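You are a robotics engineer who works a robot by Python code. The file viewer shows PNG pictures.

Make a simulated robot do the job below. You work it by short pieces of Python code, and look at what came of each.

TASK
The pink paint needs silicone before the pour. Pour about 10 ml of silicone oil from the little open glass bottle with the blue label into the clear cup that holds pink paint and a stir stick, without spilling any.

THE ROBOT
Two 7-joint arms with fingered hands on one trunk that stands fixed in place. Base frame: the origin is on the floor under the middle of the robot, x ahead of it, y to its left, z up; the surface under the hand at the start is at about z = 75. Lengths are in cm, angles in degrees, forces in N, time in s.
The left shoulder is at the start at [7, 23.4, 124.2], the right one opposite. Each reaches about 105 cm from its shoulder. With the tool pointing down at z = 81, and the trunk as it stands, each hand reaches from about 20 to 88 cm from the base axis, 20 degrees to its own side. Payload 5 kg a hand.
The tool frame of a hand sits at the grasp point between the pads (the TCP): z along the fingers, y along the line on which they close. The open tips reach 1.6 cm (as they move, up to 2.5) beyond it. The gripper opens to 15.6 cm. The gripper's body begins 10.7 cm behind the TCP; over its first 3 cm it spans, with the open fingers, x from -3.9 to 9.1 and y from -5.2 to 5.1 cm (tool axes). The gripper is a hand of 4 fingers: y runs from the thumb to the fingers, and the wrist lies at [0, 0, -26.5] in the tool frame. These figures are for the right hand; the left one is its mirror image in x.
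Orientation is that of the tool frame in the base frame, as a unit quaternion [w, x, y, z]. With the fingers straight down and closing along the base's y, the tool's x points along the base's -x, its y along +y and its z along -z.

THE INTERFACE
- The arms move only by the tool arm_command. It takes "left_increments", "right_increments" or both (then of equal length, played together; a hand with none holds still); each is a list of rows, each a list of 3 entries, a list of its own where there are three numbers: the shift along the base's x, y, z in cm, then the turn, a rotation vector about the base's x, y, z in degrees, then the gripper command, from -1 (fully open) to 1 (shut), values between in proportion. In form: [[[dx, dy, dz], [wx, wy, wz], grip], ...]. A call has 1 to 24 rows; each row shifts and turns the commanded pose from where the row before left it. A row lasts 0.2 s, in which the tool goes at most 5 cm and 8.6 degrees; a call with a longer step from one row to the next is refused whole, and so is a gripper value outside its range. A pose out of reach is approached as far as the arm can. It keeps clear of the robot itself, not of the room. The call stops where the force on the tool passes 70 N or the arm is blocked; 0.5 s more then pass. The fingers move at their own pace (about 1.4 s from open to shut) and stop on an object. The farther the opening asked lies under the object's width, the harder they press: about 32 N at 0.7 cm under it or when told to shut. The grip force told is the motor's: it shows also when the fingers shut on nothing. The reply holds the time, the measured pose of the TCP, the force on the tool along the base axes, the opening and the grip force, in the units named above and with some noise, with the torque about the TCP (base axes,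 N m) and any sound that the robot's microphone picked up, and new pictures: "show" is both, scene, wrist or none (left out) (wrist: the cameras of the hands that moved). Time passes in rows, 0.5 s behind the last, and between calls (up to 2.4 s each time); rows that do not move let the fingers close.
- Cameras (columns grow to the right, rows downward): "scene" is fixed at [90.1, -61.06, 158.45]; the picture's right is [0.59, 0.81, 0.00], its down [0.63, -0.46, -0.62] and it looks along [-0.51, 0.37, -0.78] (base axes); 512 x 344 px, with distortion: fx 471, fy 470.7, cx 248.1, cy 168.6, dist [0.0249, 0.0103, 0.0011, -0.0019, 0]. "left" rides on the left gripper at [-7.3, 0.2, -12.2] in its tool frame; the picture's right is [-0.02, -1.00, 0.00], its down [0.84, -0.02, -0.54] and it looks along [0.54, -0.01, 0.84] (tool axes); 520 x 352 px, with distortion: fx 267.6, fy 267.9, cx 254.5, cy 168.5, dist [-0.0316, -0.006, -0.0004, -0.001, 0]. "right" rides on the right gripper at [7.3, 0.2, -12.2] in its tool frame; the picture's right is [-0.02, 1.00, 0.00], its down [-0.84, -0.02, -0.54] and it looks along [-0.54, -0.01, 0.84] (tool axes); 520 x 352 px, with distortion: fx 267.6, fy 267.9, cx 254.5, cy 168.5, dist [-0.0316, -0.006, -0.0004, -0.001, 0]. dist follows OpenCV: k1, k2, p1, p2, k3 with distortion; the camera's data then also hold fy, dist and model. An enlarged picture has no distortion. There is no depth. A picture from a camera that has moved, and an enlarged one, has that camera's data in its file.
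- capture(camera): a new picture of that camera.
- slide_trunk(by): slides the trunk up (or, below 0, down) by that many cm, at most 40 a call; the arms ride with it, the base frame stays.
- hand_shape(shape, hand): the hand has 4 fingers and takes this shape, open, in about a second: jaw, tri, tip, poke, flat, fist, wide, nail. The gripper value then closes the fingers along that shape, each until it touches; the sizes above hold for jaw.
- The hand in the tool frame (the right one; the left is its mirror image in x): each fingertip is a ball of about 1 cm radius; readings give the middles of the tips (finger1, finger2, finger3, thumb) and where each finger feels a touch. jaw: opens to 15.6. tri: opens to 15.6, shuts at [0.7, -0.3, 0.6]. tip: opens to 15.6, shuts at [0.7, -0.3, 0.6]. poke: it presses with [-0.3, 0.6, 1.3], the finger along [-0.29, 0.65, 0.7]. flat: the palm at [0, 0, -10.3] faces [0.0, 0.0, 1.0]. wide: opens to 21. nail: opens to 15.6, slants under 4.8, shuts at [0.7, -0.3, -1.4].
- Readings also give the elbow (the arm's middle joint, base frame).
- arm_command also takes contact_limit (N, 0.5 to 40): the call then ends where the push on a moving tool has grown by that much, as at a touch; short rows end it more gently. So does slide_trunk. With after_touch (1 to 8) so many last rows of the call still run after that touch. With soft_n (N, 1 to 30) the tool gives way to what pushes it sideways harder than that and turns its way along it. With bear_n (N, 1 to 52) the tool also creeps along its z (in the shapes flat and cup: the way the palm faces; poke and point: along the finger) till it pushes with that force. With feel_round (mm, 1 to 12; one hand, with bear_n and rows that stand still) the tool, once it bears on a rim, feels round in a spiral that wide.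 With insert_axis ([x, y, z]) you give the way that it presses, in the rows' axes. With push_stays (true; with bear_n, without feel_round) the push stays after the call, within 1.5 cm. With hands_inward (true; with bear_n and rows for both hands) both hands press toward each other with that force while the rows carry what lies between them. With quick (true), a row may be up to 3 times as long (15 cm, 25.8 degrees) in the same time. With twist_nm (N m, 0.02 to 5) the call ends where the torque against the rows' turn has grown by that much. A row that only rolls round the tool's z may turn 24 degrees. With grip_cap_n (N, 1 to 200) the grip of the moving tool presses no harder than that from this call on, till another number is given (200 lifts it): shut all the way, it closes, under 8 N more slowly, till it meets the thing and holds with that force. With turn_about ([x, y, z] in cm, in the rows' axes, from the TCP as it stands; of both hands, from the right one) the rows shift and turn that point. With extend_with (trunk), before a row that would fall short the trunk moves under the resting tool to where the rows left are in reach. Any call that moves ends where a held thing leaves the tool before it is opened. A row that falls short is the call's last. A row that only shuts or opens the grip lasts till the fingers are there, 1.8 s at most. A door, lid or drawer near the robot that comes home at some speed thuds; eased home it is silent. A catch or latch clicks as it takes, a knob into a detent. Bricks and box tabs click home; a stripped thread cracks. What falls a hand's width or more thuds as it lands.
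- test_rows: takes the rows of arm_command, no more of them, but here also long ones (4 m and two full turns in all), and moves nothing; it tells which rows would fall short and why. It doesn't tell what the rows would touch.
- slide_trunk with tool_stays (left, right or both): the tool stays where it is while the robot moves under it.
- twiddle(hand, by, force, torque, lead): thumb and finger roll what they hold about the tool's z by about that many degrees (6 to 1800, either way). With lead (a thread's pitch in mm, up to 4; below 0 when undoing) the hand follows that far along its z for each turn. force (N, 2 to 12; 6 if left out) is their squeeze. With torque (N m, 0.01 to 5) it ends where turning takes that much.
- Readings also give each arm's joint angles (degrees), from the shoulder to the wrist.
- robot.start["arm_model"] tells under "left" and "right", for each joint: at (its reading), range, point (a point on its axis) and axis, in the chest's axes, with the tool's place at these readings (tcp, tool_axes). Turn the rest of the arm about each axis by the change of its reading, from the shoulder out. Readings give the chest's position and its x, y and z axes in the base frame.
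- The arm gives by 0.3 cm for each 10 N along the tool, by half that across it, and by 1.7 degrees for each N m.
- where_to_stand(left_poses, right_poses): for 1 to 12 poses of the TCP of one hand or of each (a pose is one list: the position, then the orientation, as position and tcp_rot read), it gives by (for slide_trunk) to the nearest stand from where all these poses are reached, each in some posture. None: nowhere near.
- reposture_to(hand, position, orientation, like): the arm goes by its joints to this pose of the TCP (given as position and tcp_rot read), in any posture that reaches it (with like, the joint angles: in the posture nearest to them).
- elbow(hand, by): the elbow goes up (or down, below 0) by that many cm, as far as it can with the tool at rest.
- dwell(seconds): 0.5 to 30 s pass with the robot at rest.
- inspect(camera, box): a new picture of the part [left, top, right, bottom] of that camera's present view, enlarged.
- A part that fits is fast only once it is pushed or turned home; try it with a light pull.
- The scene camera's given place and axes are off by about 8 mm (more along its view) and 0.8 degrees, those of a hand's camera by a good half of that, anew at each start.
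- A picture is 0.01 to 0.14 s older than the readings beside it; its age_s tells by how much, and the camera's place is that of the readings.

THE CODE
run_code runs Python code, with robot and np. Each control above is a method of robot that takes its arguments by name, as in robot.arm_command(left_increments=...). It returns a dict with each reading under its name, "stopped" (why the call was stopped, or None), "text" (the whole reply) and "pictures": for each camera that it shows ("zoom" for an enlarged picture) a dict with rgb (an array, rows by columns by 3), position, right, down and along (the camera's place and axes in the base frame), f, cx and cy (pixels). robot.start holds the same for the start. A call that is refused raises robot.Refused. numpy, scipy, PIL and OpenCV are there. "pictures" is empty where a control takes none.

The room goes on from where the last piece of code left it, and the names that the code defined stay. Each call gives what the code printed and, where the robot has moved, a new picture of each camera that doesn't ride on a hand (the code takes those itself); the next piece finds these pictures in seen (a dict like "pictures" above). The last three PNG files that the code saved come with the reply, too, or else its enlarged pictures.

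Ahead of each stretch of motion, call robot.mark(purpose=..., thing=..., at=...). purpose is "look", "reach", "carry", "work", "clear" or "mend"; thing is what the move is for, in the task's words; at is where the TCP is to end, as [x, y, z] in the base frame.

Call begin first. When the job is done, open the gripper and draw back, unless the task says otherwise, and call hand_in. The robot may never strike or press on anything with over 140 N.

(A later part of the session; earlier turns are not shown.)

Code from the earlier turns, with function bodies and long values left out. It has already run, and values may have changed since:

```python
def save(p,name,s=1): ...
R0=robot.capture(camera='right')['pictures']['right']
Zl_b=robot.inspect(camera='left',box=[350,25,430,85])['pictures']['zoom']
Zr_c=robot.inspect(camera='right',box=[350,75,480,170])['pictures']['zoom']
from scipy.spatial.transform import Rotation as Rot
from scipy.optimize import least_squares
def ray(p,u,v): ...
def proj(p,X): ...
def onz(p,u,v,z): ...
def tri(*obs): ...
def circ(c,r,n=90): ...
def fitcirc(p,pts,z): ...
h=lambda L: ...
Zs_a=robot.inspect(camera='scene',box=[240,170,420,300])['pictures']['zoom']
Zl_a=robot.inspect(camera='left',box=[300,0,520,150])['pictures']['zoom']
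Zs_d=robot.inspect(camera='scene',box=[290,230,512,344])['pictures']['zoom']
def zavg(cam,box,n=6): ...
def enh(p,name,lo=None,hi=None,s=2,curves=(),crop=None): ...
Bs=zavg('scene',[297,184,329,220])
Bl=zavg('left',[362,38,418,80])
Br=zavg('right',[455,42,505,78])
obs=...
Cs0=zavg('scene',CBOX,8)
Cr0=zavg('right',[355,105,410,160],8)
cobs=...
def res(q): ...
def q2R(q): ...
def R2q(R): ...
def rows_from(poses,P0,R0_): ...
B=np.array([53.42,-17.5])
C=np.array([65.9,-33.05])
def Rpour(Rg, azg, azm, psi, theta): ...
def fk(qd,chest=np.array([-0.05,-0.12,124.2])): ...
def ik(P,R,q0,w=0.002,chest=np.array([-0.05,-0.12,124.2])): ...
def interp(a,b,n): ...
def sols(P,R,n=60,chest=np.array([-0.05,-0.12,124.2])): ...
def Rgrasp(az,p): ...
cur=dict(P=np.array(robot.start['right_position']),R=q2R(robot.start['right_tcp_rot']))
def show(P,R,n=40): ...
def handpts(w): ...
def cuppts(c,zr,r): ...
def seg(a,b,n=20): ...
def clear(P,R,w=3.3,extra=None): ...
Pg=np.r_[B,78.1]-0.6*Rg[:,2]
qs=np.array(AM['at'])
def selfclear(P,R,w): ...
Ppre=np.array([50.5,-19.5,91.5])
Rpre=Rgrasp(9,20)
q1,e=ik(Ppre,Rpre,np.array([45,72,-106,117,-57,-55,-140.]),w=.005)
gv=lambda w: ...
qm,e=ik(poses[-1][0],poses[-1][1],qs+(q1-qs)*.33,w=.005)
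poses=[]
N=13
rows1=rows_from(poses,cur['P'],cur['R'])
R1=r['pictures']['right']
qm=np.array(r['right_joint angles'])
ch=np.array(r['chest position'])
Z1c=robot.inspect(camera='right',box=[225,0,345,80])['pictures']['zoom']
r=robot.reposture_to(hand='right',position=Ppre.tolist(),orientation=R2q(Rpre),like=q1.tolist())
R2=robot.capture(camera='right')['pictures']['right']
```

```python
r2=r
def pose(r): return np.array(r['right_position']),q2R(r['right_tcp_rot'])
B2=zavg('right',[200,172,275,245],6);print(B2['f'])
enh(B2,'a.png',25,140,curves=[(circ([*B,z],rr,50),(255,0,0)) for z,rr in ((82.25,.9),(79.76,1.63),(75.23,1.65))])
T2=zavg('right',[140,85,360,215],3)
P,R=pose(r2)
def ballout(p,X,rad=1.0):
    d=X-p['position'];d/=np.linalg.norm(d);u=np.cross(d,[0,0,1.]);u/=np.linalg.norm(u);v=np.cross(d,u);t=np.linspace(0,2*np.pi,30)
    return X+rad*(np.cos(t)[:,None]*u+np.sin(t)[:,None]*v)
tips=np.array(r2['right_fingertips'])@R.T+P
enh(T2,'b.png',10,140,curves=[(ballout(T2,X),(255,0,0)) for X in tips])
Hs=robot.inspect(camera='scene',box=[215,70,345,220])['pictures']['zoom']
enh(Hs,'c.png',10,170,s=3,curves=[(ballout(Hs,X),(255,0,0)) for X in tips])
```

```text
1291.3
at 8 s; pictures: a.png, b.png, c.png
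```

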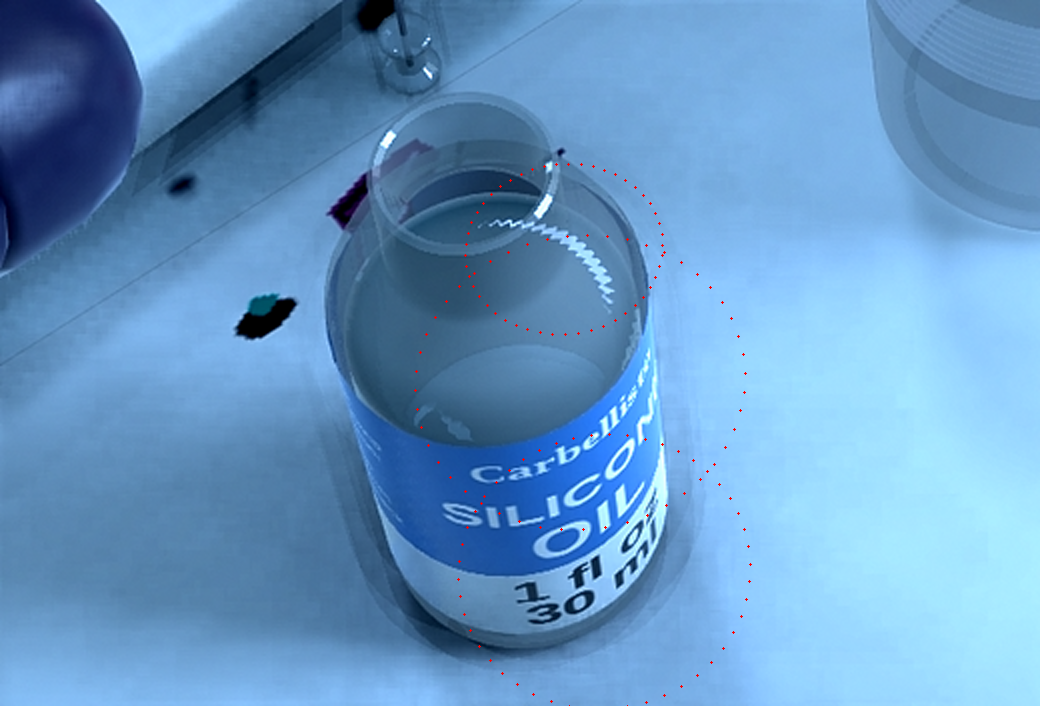

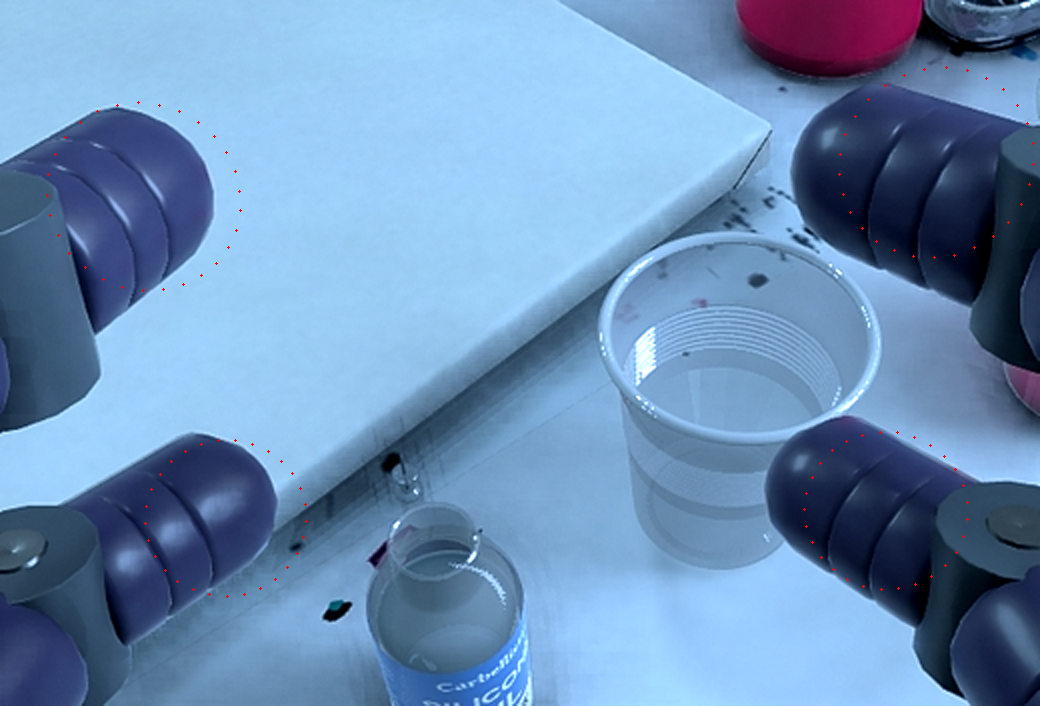

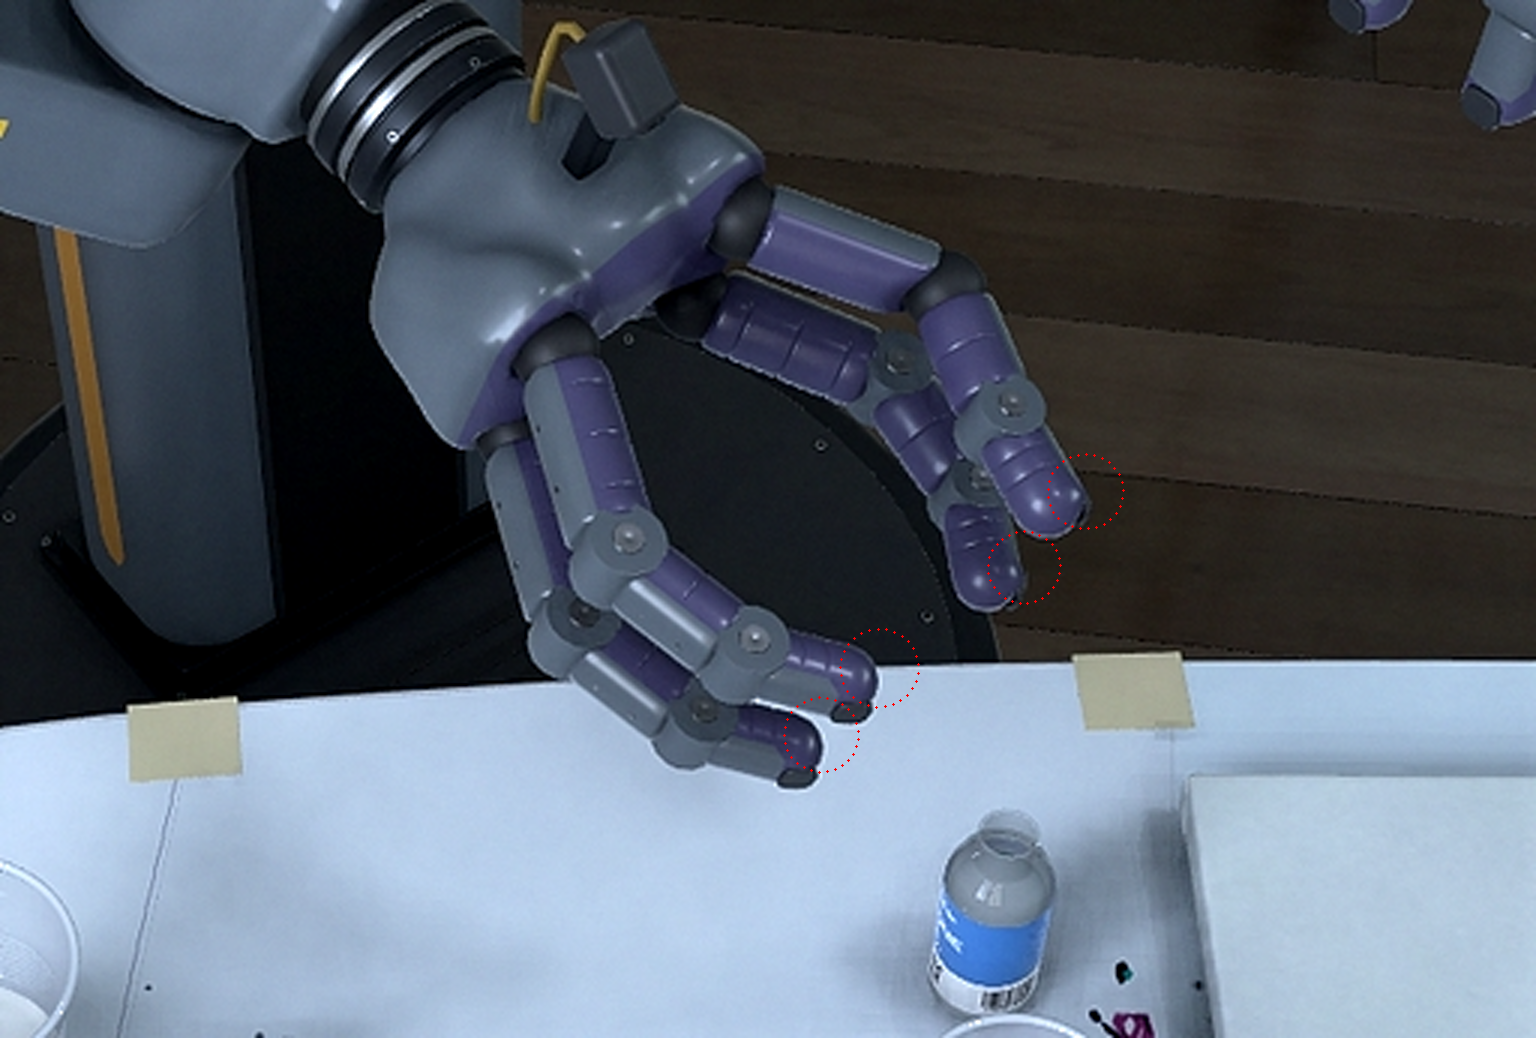

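```python
Ts=robot.inspect(camera='scene',box=[255,125,340,190])['pictures']['zoom']
enh(Ts,'a.png',10,170,curves=[(ballout(Ts,X),(255,0,0)) for X in tips])
Ltips=np.array(r2['left_fingertips'])@q2R(r2['left_tcp_rot']).T+np.array(r2['left_position'])
Tsl=robot.inspect(camera='scene',box=[350,15,475,95])['pictures']['zoom']
enh(Tsl,'b.png',5,120,curves=[(ballout(Tsl,X),(255,0,0)) for X in Ltips])
L2=robot.capture(camera='left')['pictures']['left']
enh(L2,'c.png',10,170,curves=[(ballout(L2,X),(255,0,0)) for X in np.vstack([Ltips,tips])])
for p,T in ((Ts,tips),(Tsl,Ltips),(L2,Ltips),(L2,tips),(T2,tips)): print((2*proj(p,T)+.5).round(0).tolist())
```

```text
[[495.0, 442.0], [406.0, 545.0], [718.0, 287.0], [812.0, 171.0]]
[[908.0, 244.0], [750.0, 149.0], [189.0, 449.0], [346.0, 562.0]]
[[172.0, 226.0], [219.0, 362.0], [800.0, 374.0], [856.0, 240.0]]
[[1010.0, 204.0], [946.0, 205.0], [806.0, 221.0], [845.0, 224.0]]
[[934.0, 164.0], [885.0, 510.0], [227.0, 517.0], [146.0, 198.0]]
at 8 s; pictures: a.png, b.png, c.png
```

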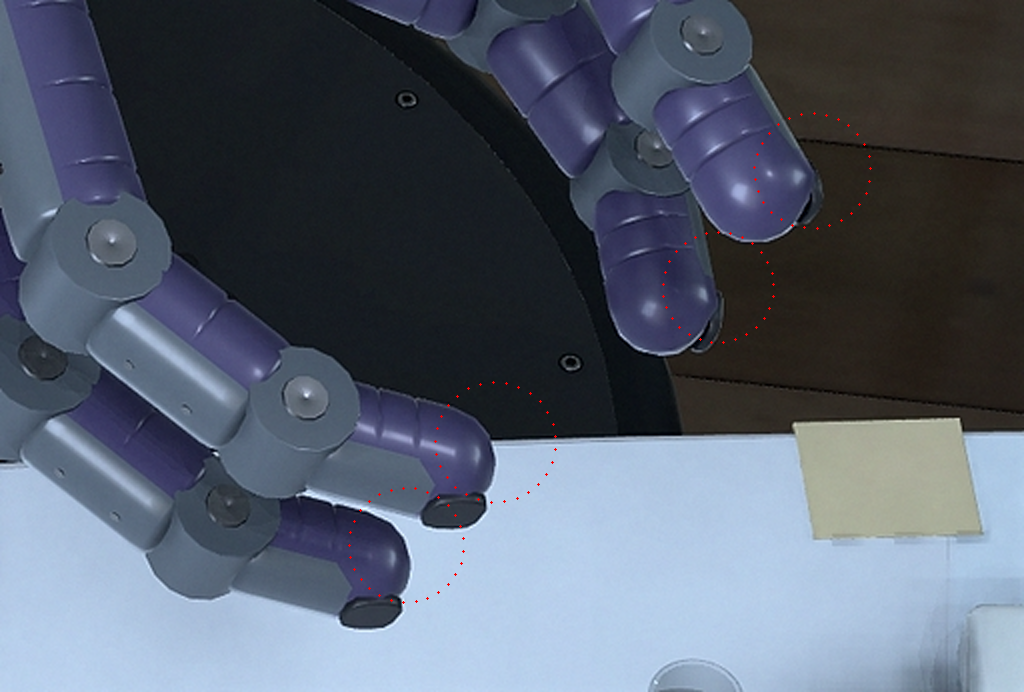

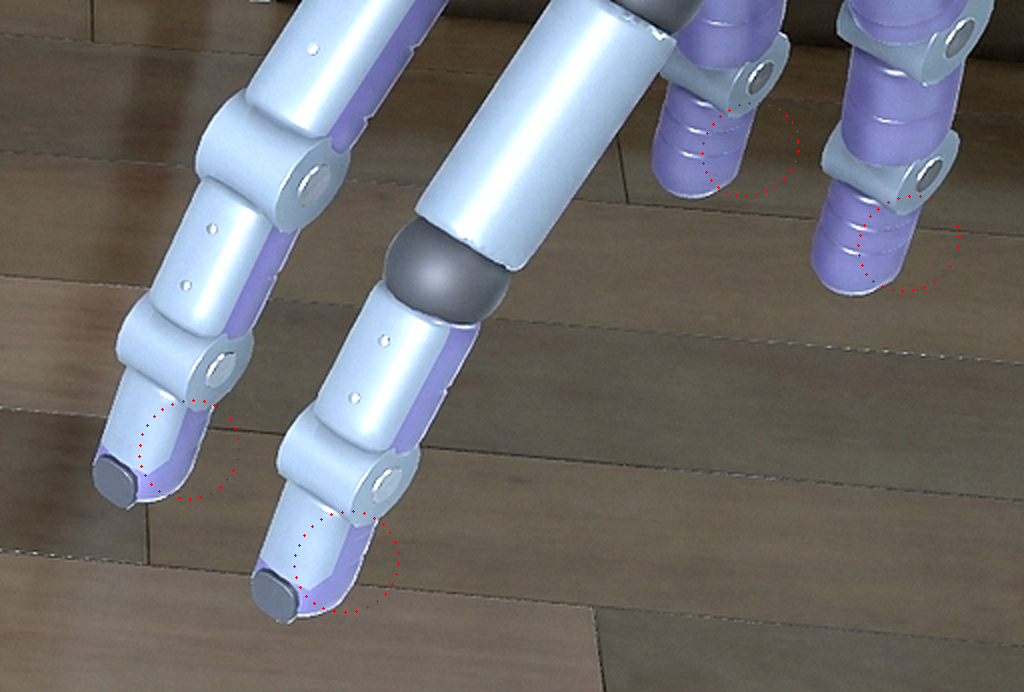

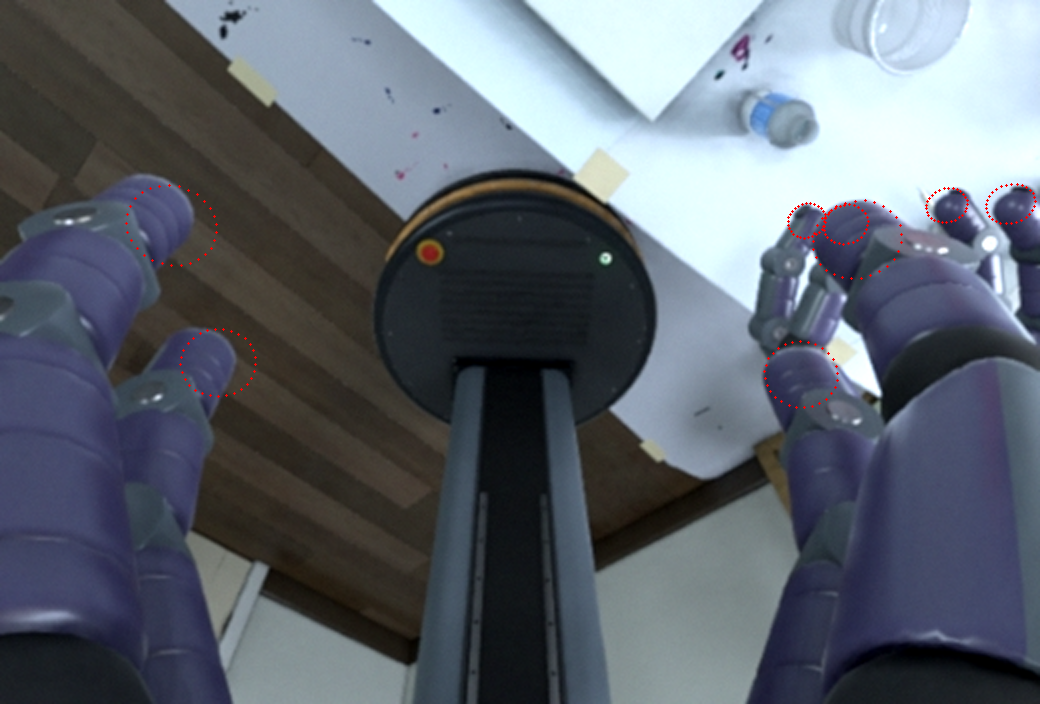

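```python
def corr(p,e):
    A=np.c_[p['right'],p['down'],p['along']];A2=A@Rot.from_rotvec(np.radians(e[3:])).as_matrix()
    q=dict(p);q['position']=np.array(p['position'])+A@e[:3];q['right'],q['down'],q['along']=A2.T;return q
H=lambda u,v:((u-.5)/2,(v-.5)/2)
LM={
'mouth':[('s',Bs,H(548,125)),('r',Br,H(808,468)),('l',Bl,H(732,466)),('r',B2,H(465,174))],
'green':[('s',Bs,H(879,517)),('l',Zl_b,(82,76)),('r',B2,H(263,304))],
'dot':[('s',Bs,H(787,631)),('r',Br,H(299,601)),('l',Zl_b,(156,56))],
'droptip':[('s',Zs_a,H(52,308)),('l',Zl_a,H(718,446)),('r',R0,H(800,57)),('r',R1,H(913,104))],
'g2':[('s',Zs_d,H(392,526)),('r',Z1c,H(125,552)),('r',Zr_c,H(440,648))],
'd1':[('s',Zs_d,H(234,622)),('r',Z1c,H(157,136)),('r',Zr_c,H(206,626))],
'd2':[('s',Zs_d,H(224,646)),('r',Z1c,H(130,68)),('r',Zr_c,H(173,638))],
'd3':[('s',Zs_d,H(229,390)),('r',Z1c,H(460,487)),('r',T2,H(758,280))],
'd4':[('s',Zs_d,H(238,348)),('r',Z1c,H(572,688)),('r',T2,H(701,303))],
'd5':[('s',Zs_a,H(578,227)),('r',Br,H(568,692)),('r',B2,H(180,185))],
}
flat=['green','dot','g2','d1','d2','d3','d4','d5']
KN=[('s',Ts,H(*uv),X) for uv,X in zip([(437,460),(354,563),(661,300),(753,184)],tips)]
KN+=[('s',Tsl,H(*uv),X) for uv,X in zip([(857,248),(696,154),(143,455),(305,567)],Ltips)]
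KN+=[('l',L2,H(*uv),X) for uv,X in zip([(151,214),(202,361),(798,380),(853,239)],Ltips)]
KN+=[('l',L2,H(*uv),X) for uv,X in zip([(1014,207),(951,206),(808,221)],tips)]
KN+=[('r',T2,H(*uv),X) for uv,X in zip([(885,176),(843,495),(200,510),(124,197)],tips)]
RIM=[('s',Cs0,cobs['s'][1]['rim']),('r',Cr0,cobs['r'][1]['rim']),('r',Z1c,[(240,250),(290,450),(420,570),(560,604),(720,540),(812,340),(790,190),(690,50),(290,80)])]
ln=list(LM)
def rr(p,uv,X):
    o,d=ray(p,*uv);v=X-o;e=v-(v@d)*d;return [e@p['right'],e@p['down']]
def res(x):
    E=dict(s=x[:6],r=x[6:12],l=x[12:18]);out=[]
    out+=list(E['s']/[.5,.5,.9,.5,.5,.5]);out+=list(E['r']/[.3,.3,.4,.3,.3,.3]);out+=list(E['l']/[.3,.3,.4,.3,.3,.3])
    for i,n in enumerate(ln):
        X=x[23+3*i:26+3*i]
        for c,p,uv in LM[n]: out+=list(np.array(rr(corr(p,E[c]),uv,X))/.06)
        if n in flat: out.append((X[2]-x[18])/.03)
    for c,p,uv,X in KN: out+=list(np.array(rr(corr(p,E[c]),uv,X))/.12)
    for c,p,pts in RIM:
        pc=corr(p,E[c])
        for uv in pts: out.append((np.hypot(*(onz(pc,*H(*uv),x[21])[:2]-x[19:21]))-x[22])/.1)
    return np.array(out)
x0=np.r_[np.zeros(18),74.8,C,83.3,3.7,np.concatenate([tri(*[(p,*uv) for c,p,uv in LM[n]])[0] for n in ln])]
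s=least_squares(res,x0,loss='soft_l1');x=s.x
E=dict(s=x[:6],r=x[6:12],l=x[12:18]);print(E);print('table',x[18].round(2),'rim',x[19:23]);print({n:x[23+3*i:26+3*i].round(2).tolist() for i,n in enumerate(ln)})
print(np.std(res(x)),np.abs(res(x)).max());print(np.sqrt(np.diag(np.linalg.inv(s.jac.T@s.jac)))[18:26])
```

```text
{'s': array([ 0.31, -0.09,  0.27,  0.18,  0.39,  0.47]), 'r': array([ 0.45,  0.08, -0.44, -0.36, -0.09,  0.06]), 'l': array([ 0.39,  0.05,  0.38,  0.16, -0.42, -0.6 ])}
table 74.84 rim [ 66.08 -32.53  84.     3.69]
{'mouth': [53.59, -16.98, 82.61], 'green': [56.06, -13.13, 74.84], 'dot': [56.57, -14.95, 74.84], 'droptip': [48.7, -31.2, 76.0], 'g2': [76.83, -21.99, 74.84], 'd1': [75.83, -29.63, 74.83], 'd2': [76.27, -30.58, 74.83], 'd3': [68.89, -23.25, 74.83], 'd4': [67.62, -21.58, 74.84], 'd5': [57.62, -11.65, 74.84]}
2.5612997200299863 26.053745149122747
[0.08 0.06 0.07 0.11 0.02 0.05 0.06 0.08]
at 8 s; pictures: none, as the robot has not moved
```

```python
for i,n in enumerate(ln):
    X=x[23+3*i:26+3*i];e=[np.hypot(*rr(corr(p,E[c]),uv,X)) for c,p,uv in LM[n]];print(n,np.array(e))
    LM[n]=[o for o,ee in zip(LM[n],e) if ee<.4]
print(np.array([np.hypot(*rr(corr(p,E[c]),uv,X)) for c,p,uv,X in KN]))
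s=least_squares(res,x,loss='soft_l1');x=s.x
E=dict(s=x[:6],r=x[6:12],l=x[12:18]);print(E);print('table',x[18].round(2),'rim',x[19:23],'mouth',x[23:26],np.std(res(x)))
ZT=x[18];C=x[19:21].copy();ZR=x[21]
obs['r2']=(B2,dict(mouth=[(367,180),(465,92),(562,165),(470,256),(400,232),(535,118)],
 ltop=[(345,372),(390,425),(470,448),(550,432),(620,378),(647,320)],
 liq=[(346,330),(360,270),(420,207),(490,192),(560,208),(615,255),(634,305)],
 lblue=[(385,520),(430,562),(500,576),(570,563),(640,505)],
 lbot=[(405,580),(450,620),(520,635),(590,617),(650,555)],
 base=[(440,625),(480,644),(520,648),(570,640),(625,607)],
 neck=[(390,283),(425,310),(475,318),(530,300),(560,270)]))
obs['l'][1]['base']=[(188,330),(215,240),(270,168),(205,410)];obs['l'][1]['lblue']=[(266,375),(290,280),(345,215),(378,188),(450,147)]
obs['r'][1]['base']=[(72,370),(100,275),(170,195),(260,148),(95,445)];obs['r'][1]['lblue']=[(200,420),(225,315),(300,232),(400,180)]
obs['s'][1]['lblue']=[(342,450),(390,515),(480,550),(560,543),(630,490)]
for k in obs: obs[k][1].pop('ibot',None)
names=['mouth','ltop','liq','lblue','lbot','base','neck']
def resb(q):
    out=[]
    for k,(cam,(p,d)) in enumerate(obs.items()):
        c=q[2*k:2*k+2];pc=corr(p,E[cam[0]])
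        for n,pts in d.items():
            z,r_=q[8+2*names.index(n):10+2*names.index(n)]
            for uv in pts: out.append(np.hypot(*(onz(pc,*H(*uv),z)[:2]-c))-r_)
        out+=list(.3*(c-x[23:25]))
    return np.array(out)
s=least_squares(resb,[53.6,-17]*4+[82.6,.9,80,1.6,79.6,1.5,77,1.6,75.5,1.6,75,1.55,81.3,.9],loss='soft_l1',f_scale=.03);bq=s.x
print(bq[:8]);print({n:bq[8+2*i:10+2*i].round(3).tolist() for i,n in enumerate(names)},np.std(s.fun))
enh(corr(B2,E['r']),'a.png',25,140,curves=[(circ([*bq[6:8],bq[8+2*i]],bq[9+2*i],60),(255,0,0) if n!='liq' else (255,255,0)) for i,n in enumerate(names)])
```

```text
mouth [0.02 0.04 0.02 0.02]
green [0.01 0.02 0.02]
dot [0.01 0.03 0.01]
droptip [0.13 0.04 0.21 0.1 ]
g2 [0.04 0.02 0.04]
d1 [0.04 0.04 0.01]
d2 [0.04 0.03 0.01]
d3 [0.11 1.86 0.06]
d4 [0.02 0.04 0.02]
d5 [0.02 0.02 0.01]
[0.12 0.04 0.11 0.12 0.04 0.07 0.04 0.1  0.12 0.06 0.07 0.07 0.09 0.14
 0.11 0.21 0.02 0.11 0.08]
{'s': array([0.28, 0.01, 0.31, 0.26, 0.4 , 0.48]), 'r': array([ 0.44,  0.09, -0.46, -0.34, -0.09,  0.07]), 'l': array([ 0.38,  0.04,  0.38,  0.12, -0.39, -0.59])}
table 74.87 rim [ 66.07 -32.55  84.03   3.69] mouth [ 53.57 -16.98  82.63] 0.6098603163450779
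[ 53.58 -17.    53.58 -16.94  53.58 -17.    53.62 -16.92]
{'mouth': [82.613, 0.895], 'ltop': [80.133, 1.601], 'liq': [79.731, 1.514], 'lblue': [77.124, 1.637], 'lbot': [75.604, 1.642], 'base': [75.218, 1.654], 'neck': [81.39, 0.906]} 0.0606257871884018
at 8 s; pictures: a.png
```

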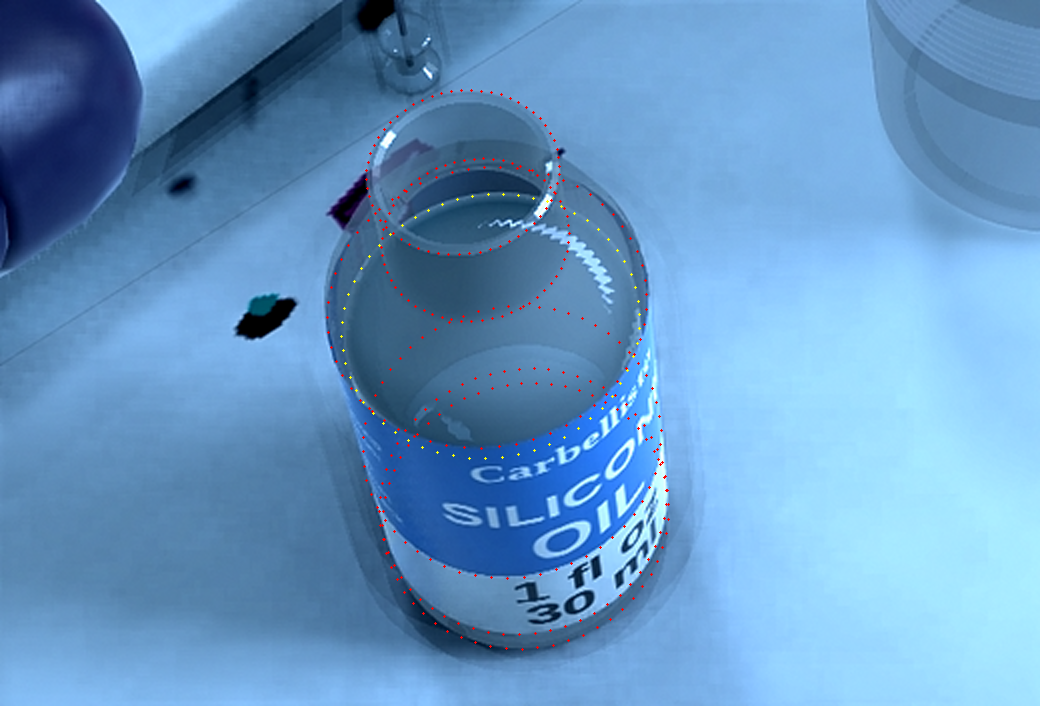

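```python
B=np.array([53.58,-16.97]);azg=9;Rg=Rgrasp(azg,20);Pg=np.r_[B,78.27]-0.68*Rg[:,2]
cur=dict(P=Ppre.copy(),R=Rpre.copy())
def bez(pts,t):
    pts=[np.array(p,float) for p in pts]
    while len(pts)>1: pts=[a+(b-a)*t for a,b in zip(pts,pts[1:])]
    return pts[0]
ease=lambda t:t*t*(3-2*t)
N=11;ctrl=[Ppre,[50.6,-17.3,87],Pg-3.5*Rg[:,2]+[0,0,.6],Pg]
poses=[(bez(ctrl,ease(i/N)),Rg,gv(6.6-1.1*min(1,max(0,(i-4)/4)))) for i in range(1,N+1)]
rows=rows_from(poses,cur['P'],cur['R'])
t=robot.test_rows(right_increments=rows)['text'];print(t,Pg)
assert t.startswith('every')
robot.mark(purpose='reach',thing='little glass bottle with the blue label',at=Pg.round(1).tolist())
r=robot.arm_command(right_increments=rows,show='wrist')
def rep(r): print({k:r[k] for k in r if k in('t','stopped','chest position') or (k.startswith('right') and k!='right_shape') or 'sound' in k or 'touch' in k})
rep(r);cur=dict(P=Pg.copy(),R=Rg.copy())
R3=r['pictures']['right']
cv=[(circ([*B,z],r_,50),(255,0,0)) for z,r_ in ((82.62,.9),(80.13,1.61),(75.6,1.62))]
enh(corr(R3,E['r']),'a.png',10,150,curves=cv)
Z=robot.inspect(camera='scene',box=[270,160,350,235])['pictures']['zoom'];enh(corr(Z,E['s']),'b.png',10,170,curves=cv)
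```

```text
every row is in reach
right fingertips at the last pose, as now bent (base frame): [[55.0, -21.0, 80.3], [53.5, -21.2, 76.2], [52.2, -12.9, 76.2], [53.6, -12.6, 80.4]] [ 52.95 -17.07  78.5 ]
{'stopped': None, 't': 10.2, 'right_position': [52.9, -17.08, 78.62], 'right_tcp_rot': [-0.045, 0.816, 0.061, 0.573], 'right_ft_force': [-0.2, -0.2, -1.7], 'right_ft_torque': [0.0, 0.02, -0.02], 'right_width': 5.36, 'right_grip_force': 0.0, 'right_fingertips': [[2.18, 3.74, 0.61], [-2.21, 3.68, 0.56], [-2.21, -3.66, 0.58], [2.14, -3.63, 0.72]], 'right_joint angles': [37.5, 67.3, -103.1, 116.7, -56.0, -58.1, -146.0], 'right_elbow': [16.46, -54.42, 110.71], "right joints allow a turn about the tool's z of": [330.0, -30.0], 'chest position': [-0.03, -0.01, 124.34]}
at 10 s; pictures: scene, a.png, b.png
```

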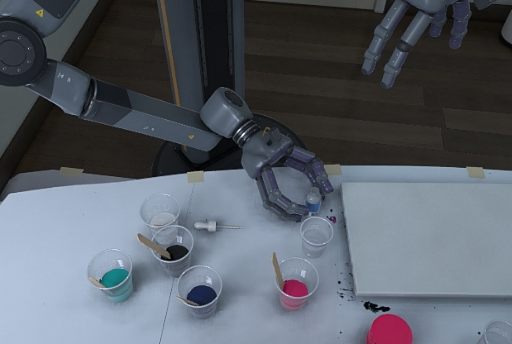

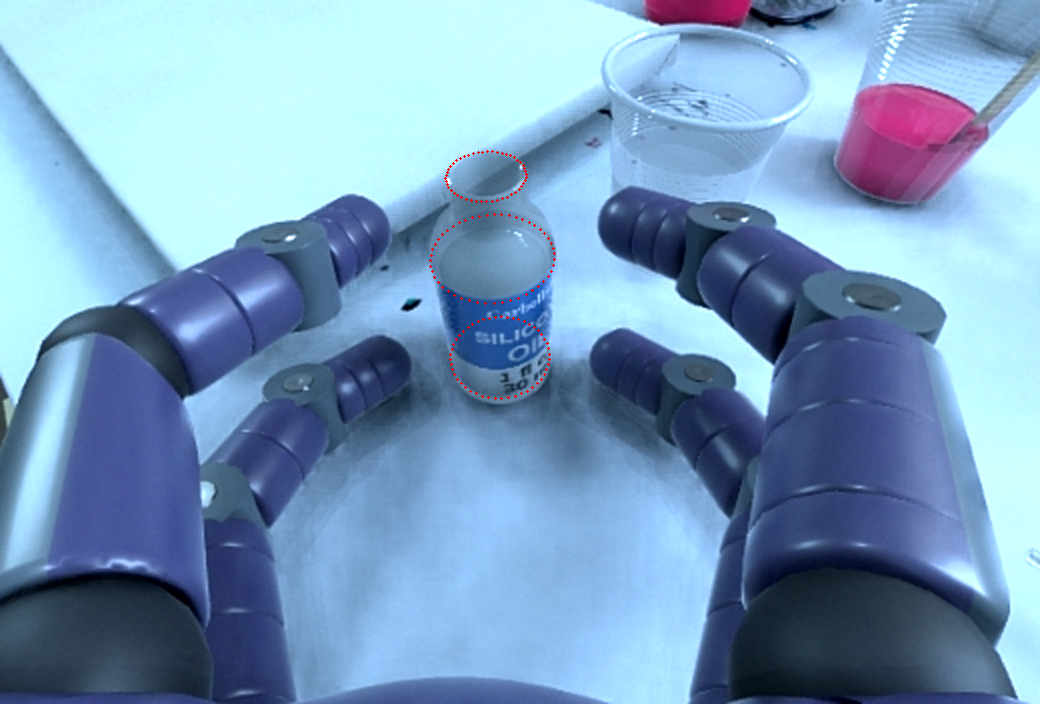

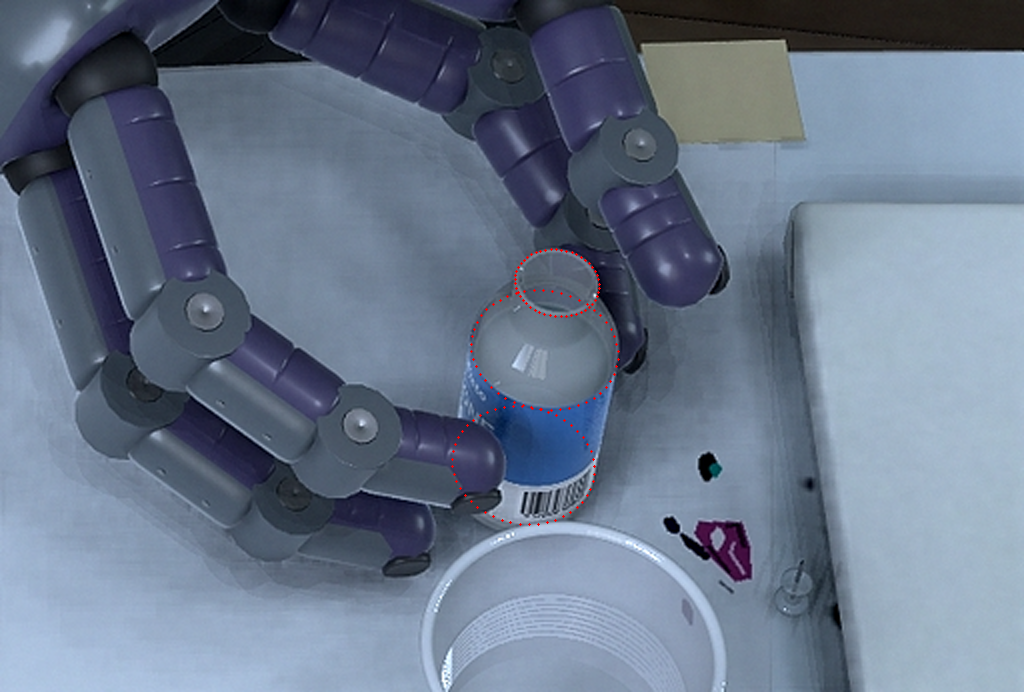

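```python
B3=zavg('right',[195,68,300,208],5);C3=zavg('right',[405,20,510,110],5);B3t=zavg('right',[205,70,290,160],5)
enh(B3t,'a.png',25,140);enh(C3,'b.png',15,160)
r=robot.arm_command(right_increments=[[[0,0,0],[0,0,0],1.0]],grip_cap_n=9,show='wrist');rep(r);print(r['text'][-600:])
r4=r;B4=zavg('right',[170,68,330,208],3)
enh(corr(B4,E['r']),'c.png',15,150,curves=cv)
```

```text
{'stopped': None, 't': 11.7, 'right_position': [52.87, -17.09, 78.62], 'right_tcp_rot': [-0.046, 0.817, 0.062, 0.571], 'right_ft_force': [0.7, 0.2, 0.0], 'right_mean force': [-0.11, 0.07, 0.15], 'right_ft_torque': [-0.02, -0.02, -0.01], 'right_width': 2.23, 'right_grip_force': 8.9, 'right_fingertips': [[2.21, 2.47, 0.7], [-2.17, 2.32, 0.63], [-2.16, -2.21, 0.59], [2.21, -1.95, 0.69]], 'right_touch': [[2.11, 1.78, 0.25], [-2.05, 1.53, 0.93], [-2.18, -1.42, 0.89], [2.08, -1.14, 0.35]], 'right_joint angles': [37.5, 67.3, -103.1, 116.8, -55.9, -58.1, -146.1], 'right_elbow': [16.38, -54.76, 110.88], "right joints allow a turn about the tool's z of": [330.0, -30.0], 'chest position': [-0.03, -0.01, 124.34]}
.02, -0.02, -0.01]
right_width: 2.23
right_grip_force: 8.9
right_shape: jaw
right_fingertips: [[2.21, 2.47, 0.7], [-2.17, 2.32, 0.63], [-2.16, -2.21, 0.59], [2.21, -1.95, 0.69]]
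right_touch: [[2.11, 1.78, 0.25], [-2.05, 1.53, 0.93], [-2.18, -1.42, 0.89], [2.08, -1.14, 0.35]]
right_joint angles: [37.5, 67.3, -103.1, 116.8, -55.9, -58.1, -146.1]
right_elbow: [16.38, -54.76, 110.88]
right joints allow a turn about the tool's z of: [330.0, -30.0]
trunk travel left (down, up): [-62.8, 31.2]
chest position: [-0.03, -0.01, 124.34]
chest axes: [[1.0, 0.0, -0.0001], [0.0, 1.0, 0.0], [0.0001, 0.0, 1.0]]
at 12 s; pictures: scene, a.png, b.png, c.png
```

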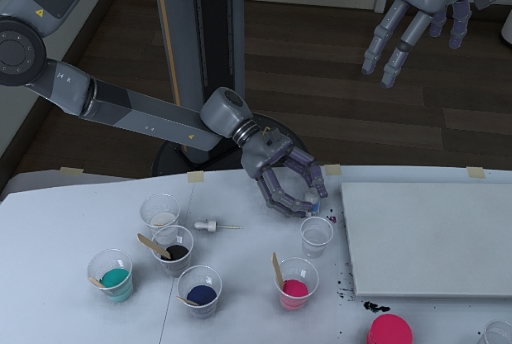

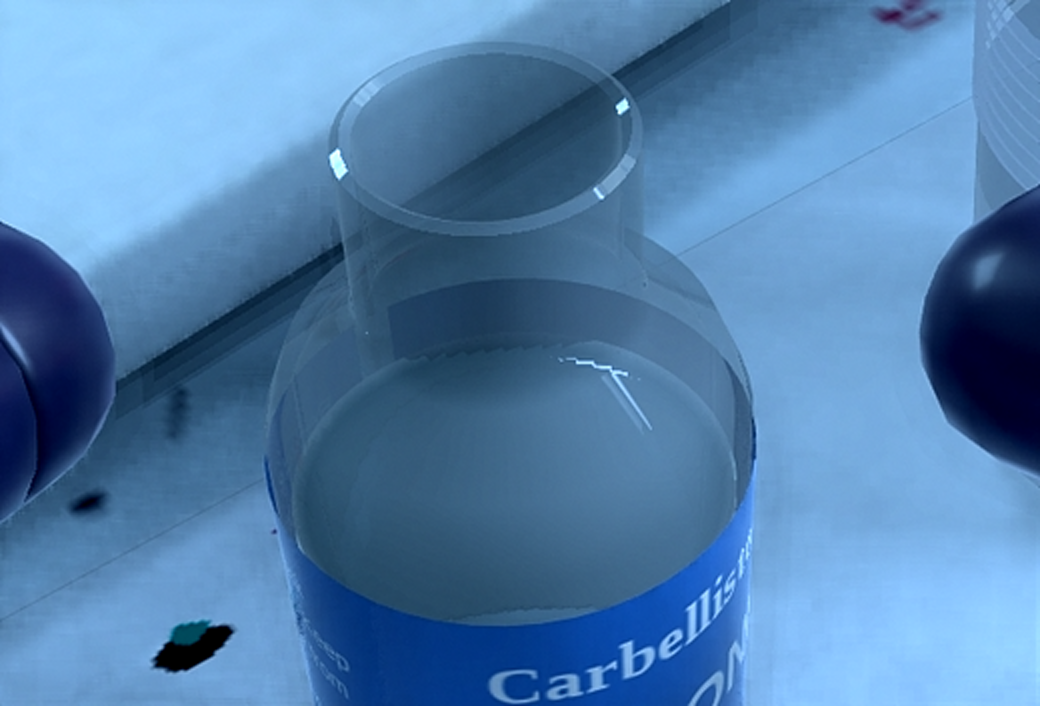

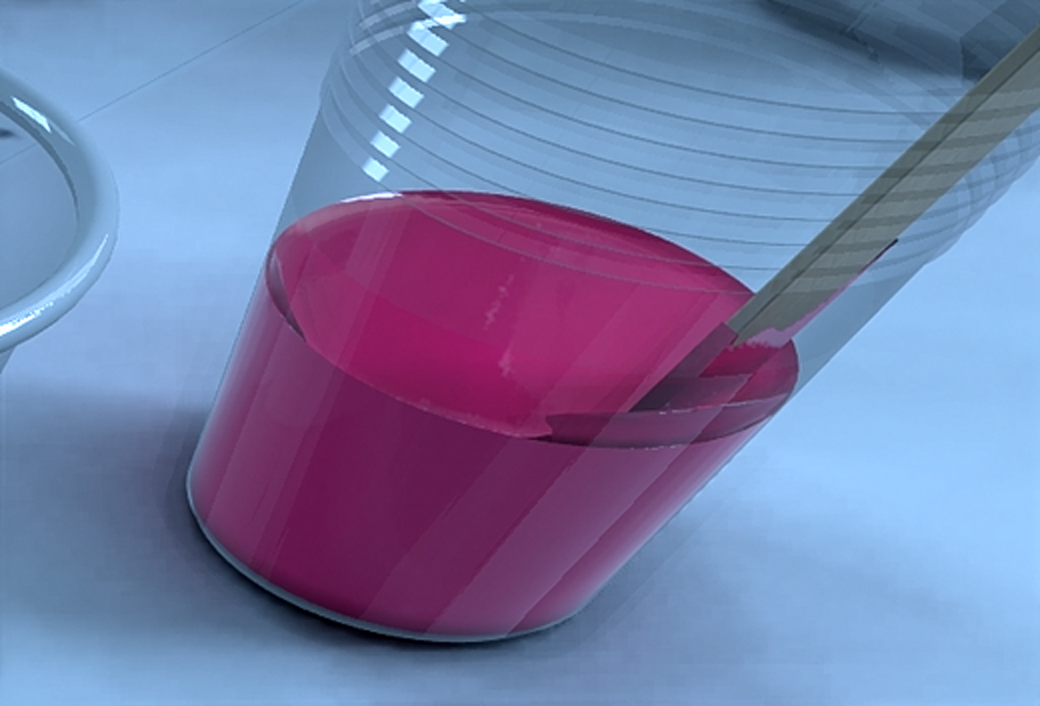

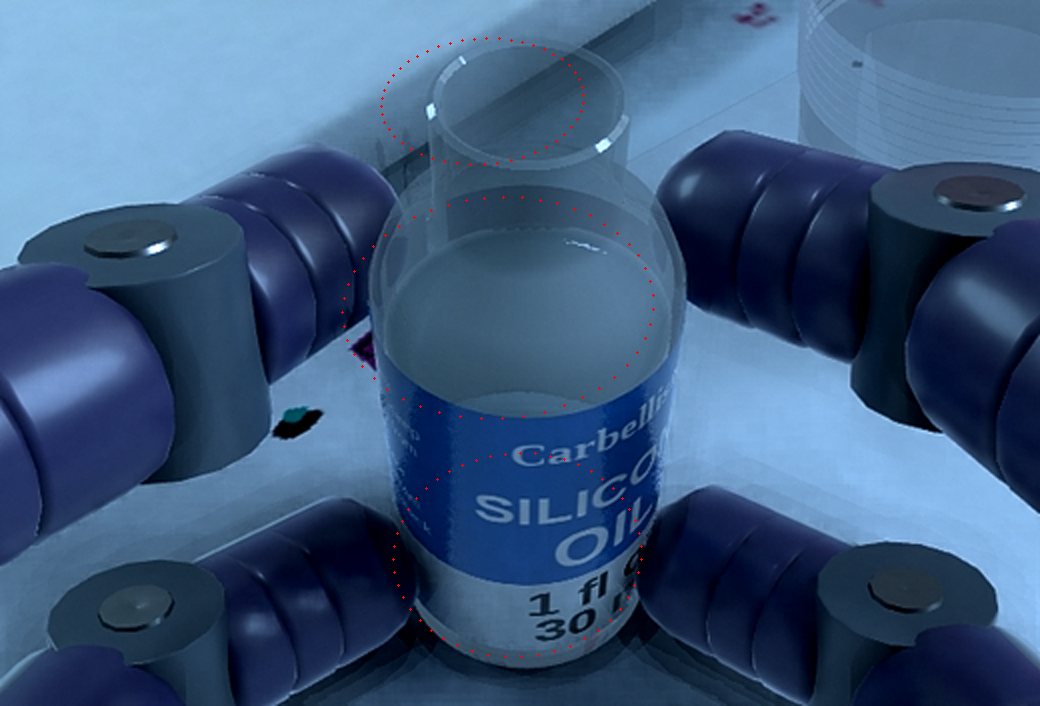

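```python
def fitpose(p,d,x0,rings=None):
    # mouth centre and axis (base frame) from image points on known rings
    rings=rings or dict(mouth=(0,.895),ltop=(-2.49,1.61),lblue=(-5.5,1.62),lbot=(-7.01,1.62))
    M0,a0=x0;u=np.cross(a0,[1,.3,.1]);u/=np.linalg.norm(u);v=np.cross(a0,u)
    def un(q): a=a0+q[3]*u+q[4]*v;return M0+q[:3],a/np.linalg.norm(a)
    def f(q):
        M,a=un(q);o_=[]
        for n,pts in d.items():
            hh,r_=rings[n];c=M+hh*a
            for uv in pts:
                o,dd=ray(p,*H(*uv));X=o+dd*((c-o)@a)/(dd@a);o_.append(np.linalg.norm(X-c)-r_)
        return np.array(o_)
    s=least_squares(f,np.zeros(5),loss='soft_l1',f_scale=.02);return (*un(s.x),np.std(s.fun))
def ring(M,a,hh,r_,n=60):
    u=np.cross(a,[1,.3,.1]);u/=np.linalg.norm(u);v=np.cross(a,u);t=np.linspace(0,2*np.pi,n)[:,None]
    return M+hh*a+r_*(np.cos(t)*u+np.sin(t)*v)
d4=dict(mouth=[(428,103),(530,39),(630,108),(530,170),(455,148),(603,60),(605,150),(460,57)],
 ltop=[(385,355),(440,400),(520,418),(600,405),(660,370),(681,320)],lblue=[(403,525),(450,568),(530,586),(600,570),(650,528)],lbot=[(440,625),(480,648),(530,656),(590,642)])
p4=corr(B4,E['r']);M,a,sd=fitpose(p4,d4,(np.r_[B,82.62],np.array([0,0,1.])));print(M,a,np.degrees(np.arccos(a[2])),sd)
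P,R=pose(r4);Mt=R.T@(M-P);at=R.T@a;print(Mt,at)
enh(p4,'a.png',15,150,curves=[(ring(M,a,*k),(255,0,0)) for k in ((0,.895),(-2.49,1.61),(-5.5,1.62),(-7.01,1.62))]+[(ring(M,a,-2.92,1.49),(255,255,0))])
# profile check on the picture before the grasp
p3=corr(B3t,E['r']);M3,a3,sd=fitpose(p3,dict(mouth=[(329,148),(490,41),(644,130),(490,236),(370,205),(600,65),(610,195),(370,72)],ltop=[(300,550),(380,602),(490,627),(600,610),(700,560),(752,490)]),(np.r_[B,82.62],np.array([0,0,1.])));print(M3,a3,sd)
a3=np.array([0,0,1.])
def lev(p,M,a,pts,n=np.array([0,0,1.])):
    f=lambda q:[np.linalg.norm(np.cross((lambda o,dd:o+dd*((M+q[0]*a-o)@n)/(dd@n))(*ray(p,*H(*uv)))-M,a))-q[1] for uv in pts]
    s=least_squares(f,[-3,1.5]);return s.x.round(3),np.std(s.fun).round(3)
print('level',lev(p3,M3,a3,[(296,500),(312,440),(360,385),(440,350),(520,338),(620,352),(690,395),(730,460),(735,500)]))
print('inner mouth',lev(p3,M3,a3,[(350,148),(490,54),(623,132),(490,221)]))
enh(p3,'b.png',25,140,curves=[(ring(M3,a3,*k),(255,0,0)) for k in ((0,.895),(-1.25,.9),(-1.6,1.25),(-2.0,1.53),(-2.49,1.61))]+[(ring(M3,a3,-2.92,1.49),(255,255,0))])
print('inner bottom',lev(corr(B2,E['r']),np.r_[bq[6:8],82.613],a3,[(418,400),(440,370),(490,348),(530,345),(575,353),(605,372)]),lev(corr(Bl,E['l']),np.r_[bq[:2],82.613],a3,[(588,280),(560,370),(500,440),(440,478),(570,238)]))
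```

```text
[ 53.59 -17.39  82.62] [-0.01 -0.04  1.  ] 2.4636656538026007 0.020447978680441455
[ 3.99  0.39 -0.75] [ 0.93  0.04 -0.35]
[ 53.67 -16.99  82.59] [-0.01  0.    1.  ] 0.019628451064860226
level (array([-2.86,  1.5 ]), np.float64(0.011))
inner mouth (array([-0.01,  0.78]), np.float64(0.008))
inner bottom (array([20.26, 13.04]), np.float64(0.0)) (array([36.5 , 20.47]), np.float64(0.0))
at 12 s; pictures: a.png, b.png
```

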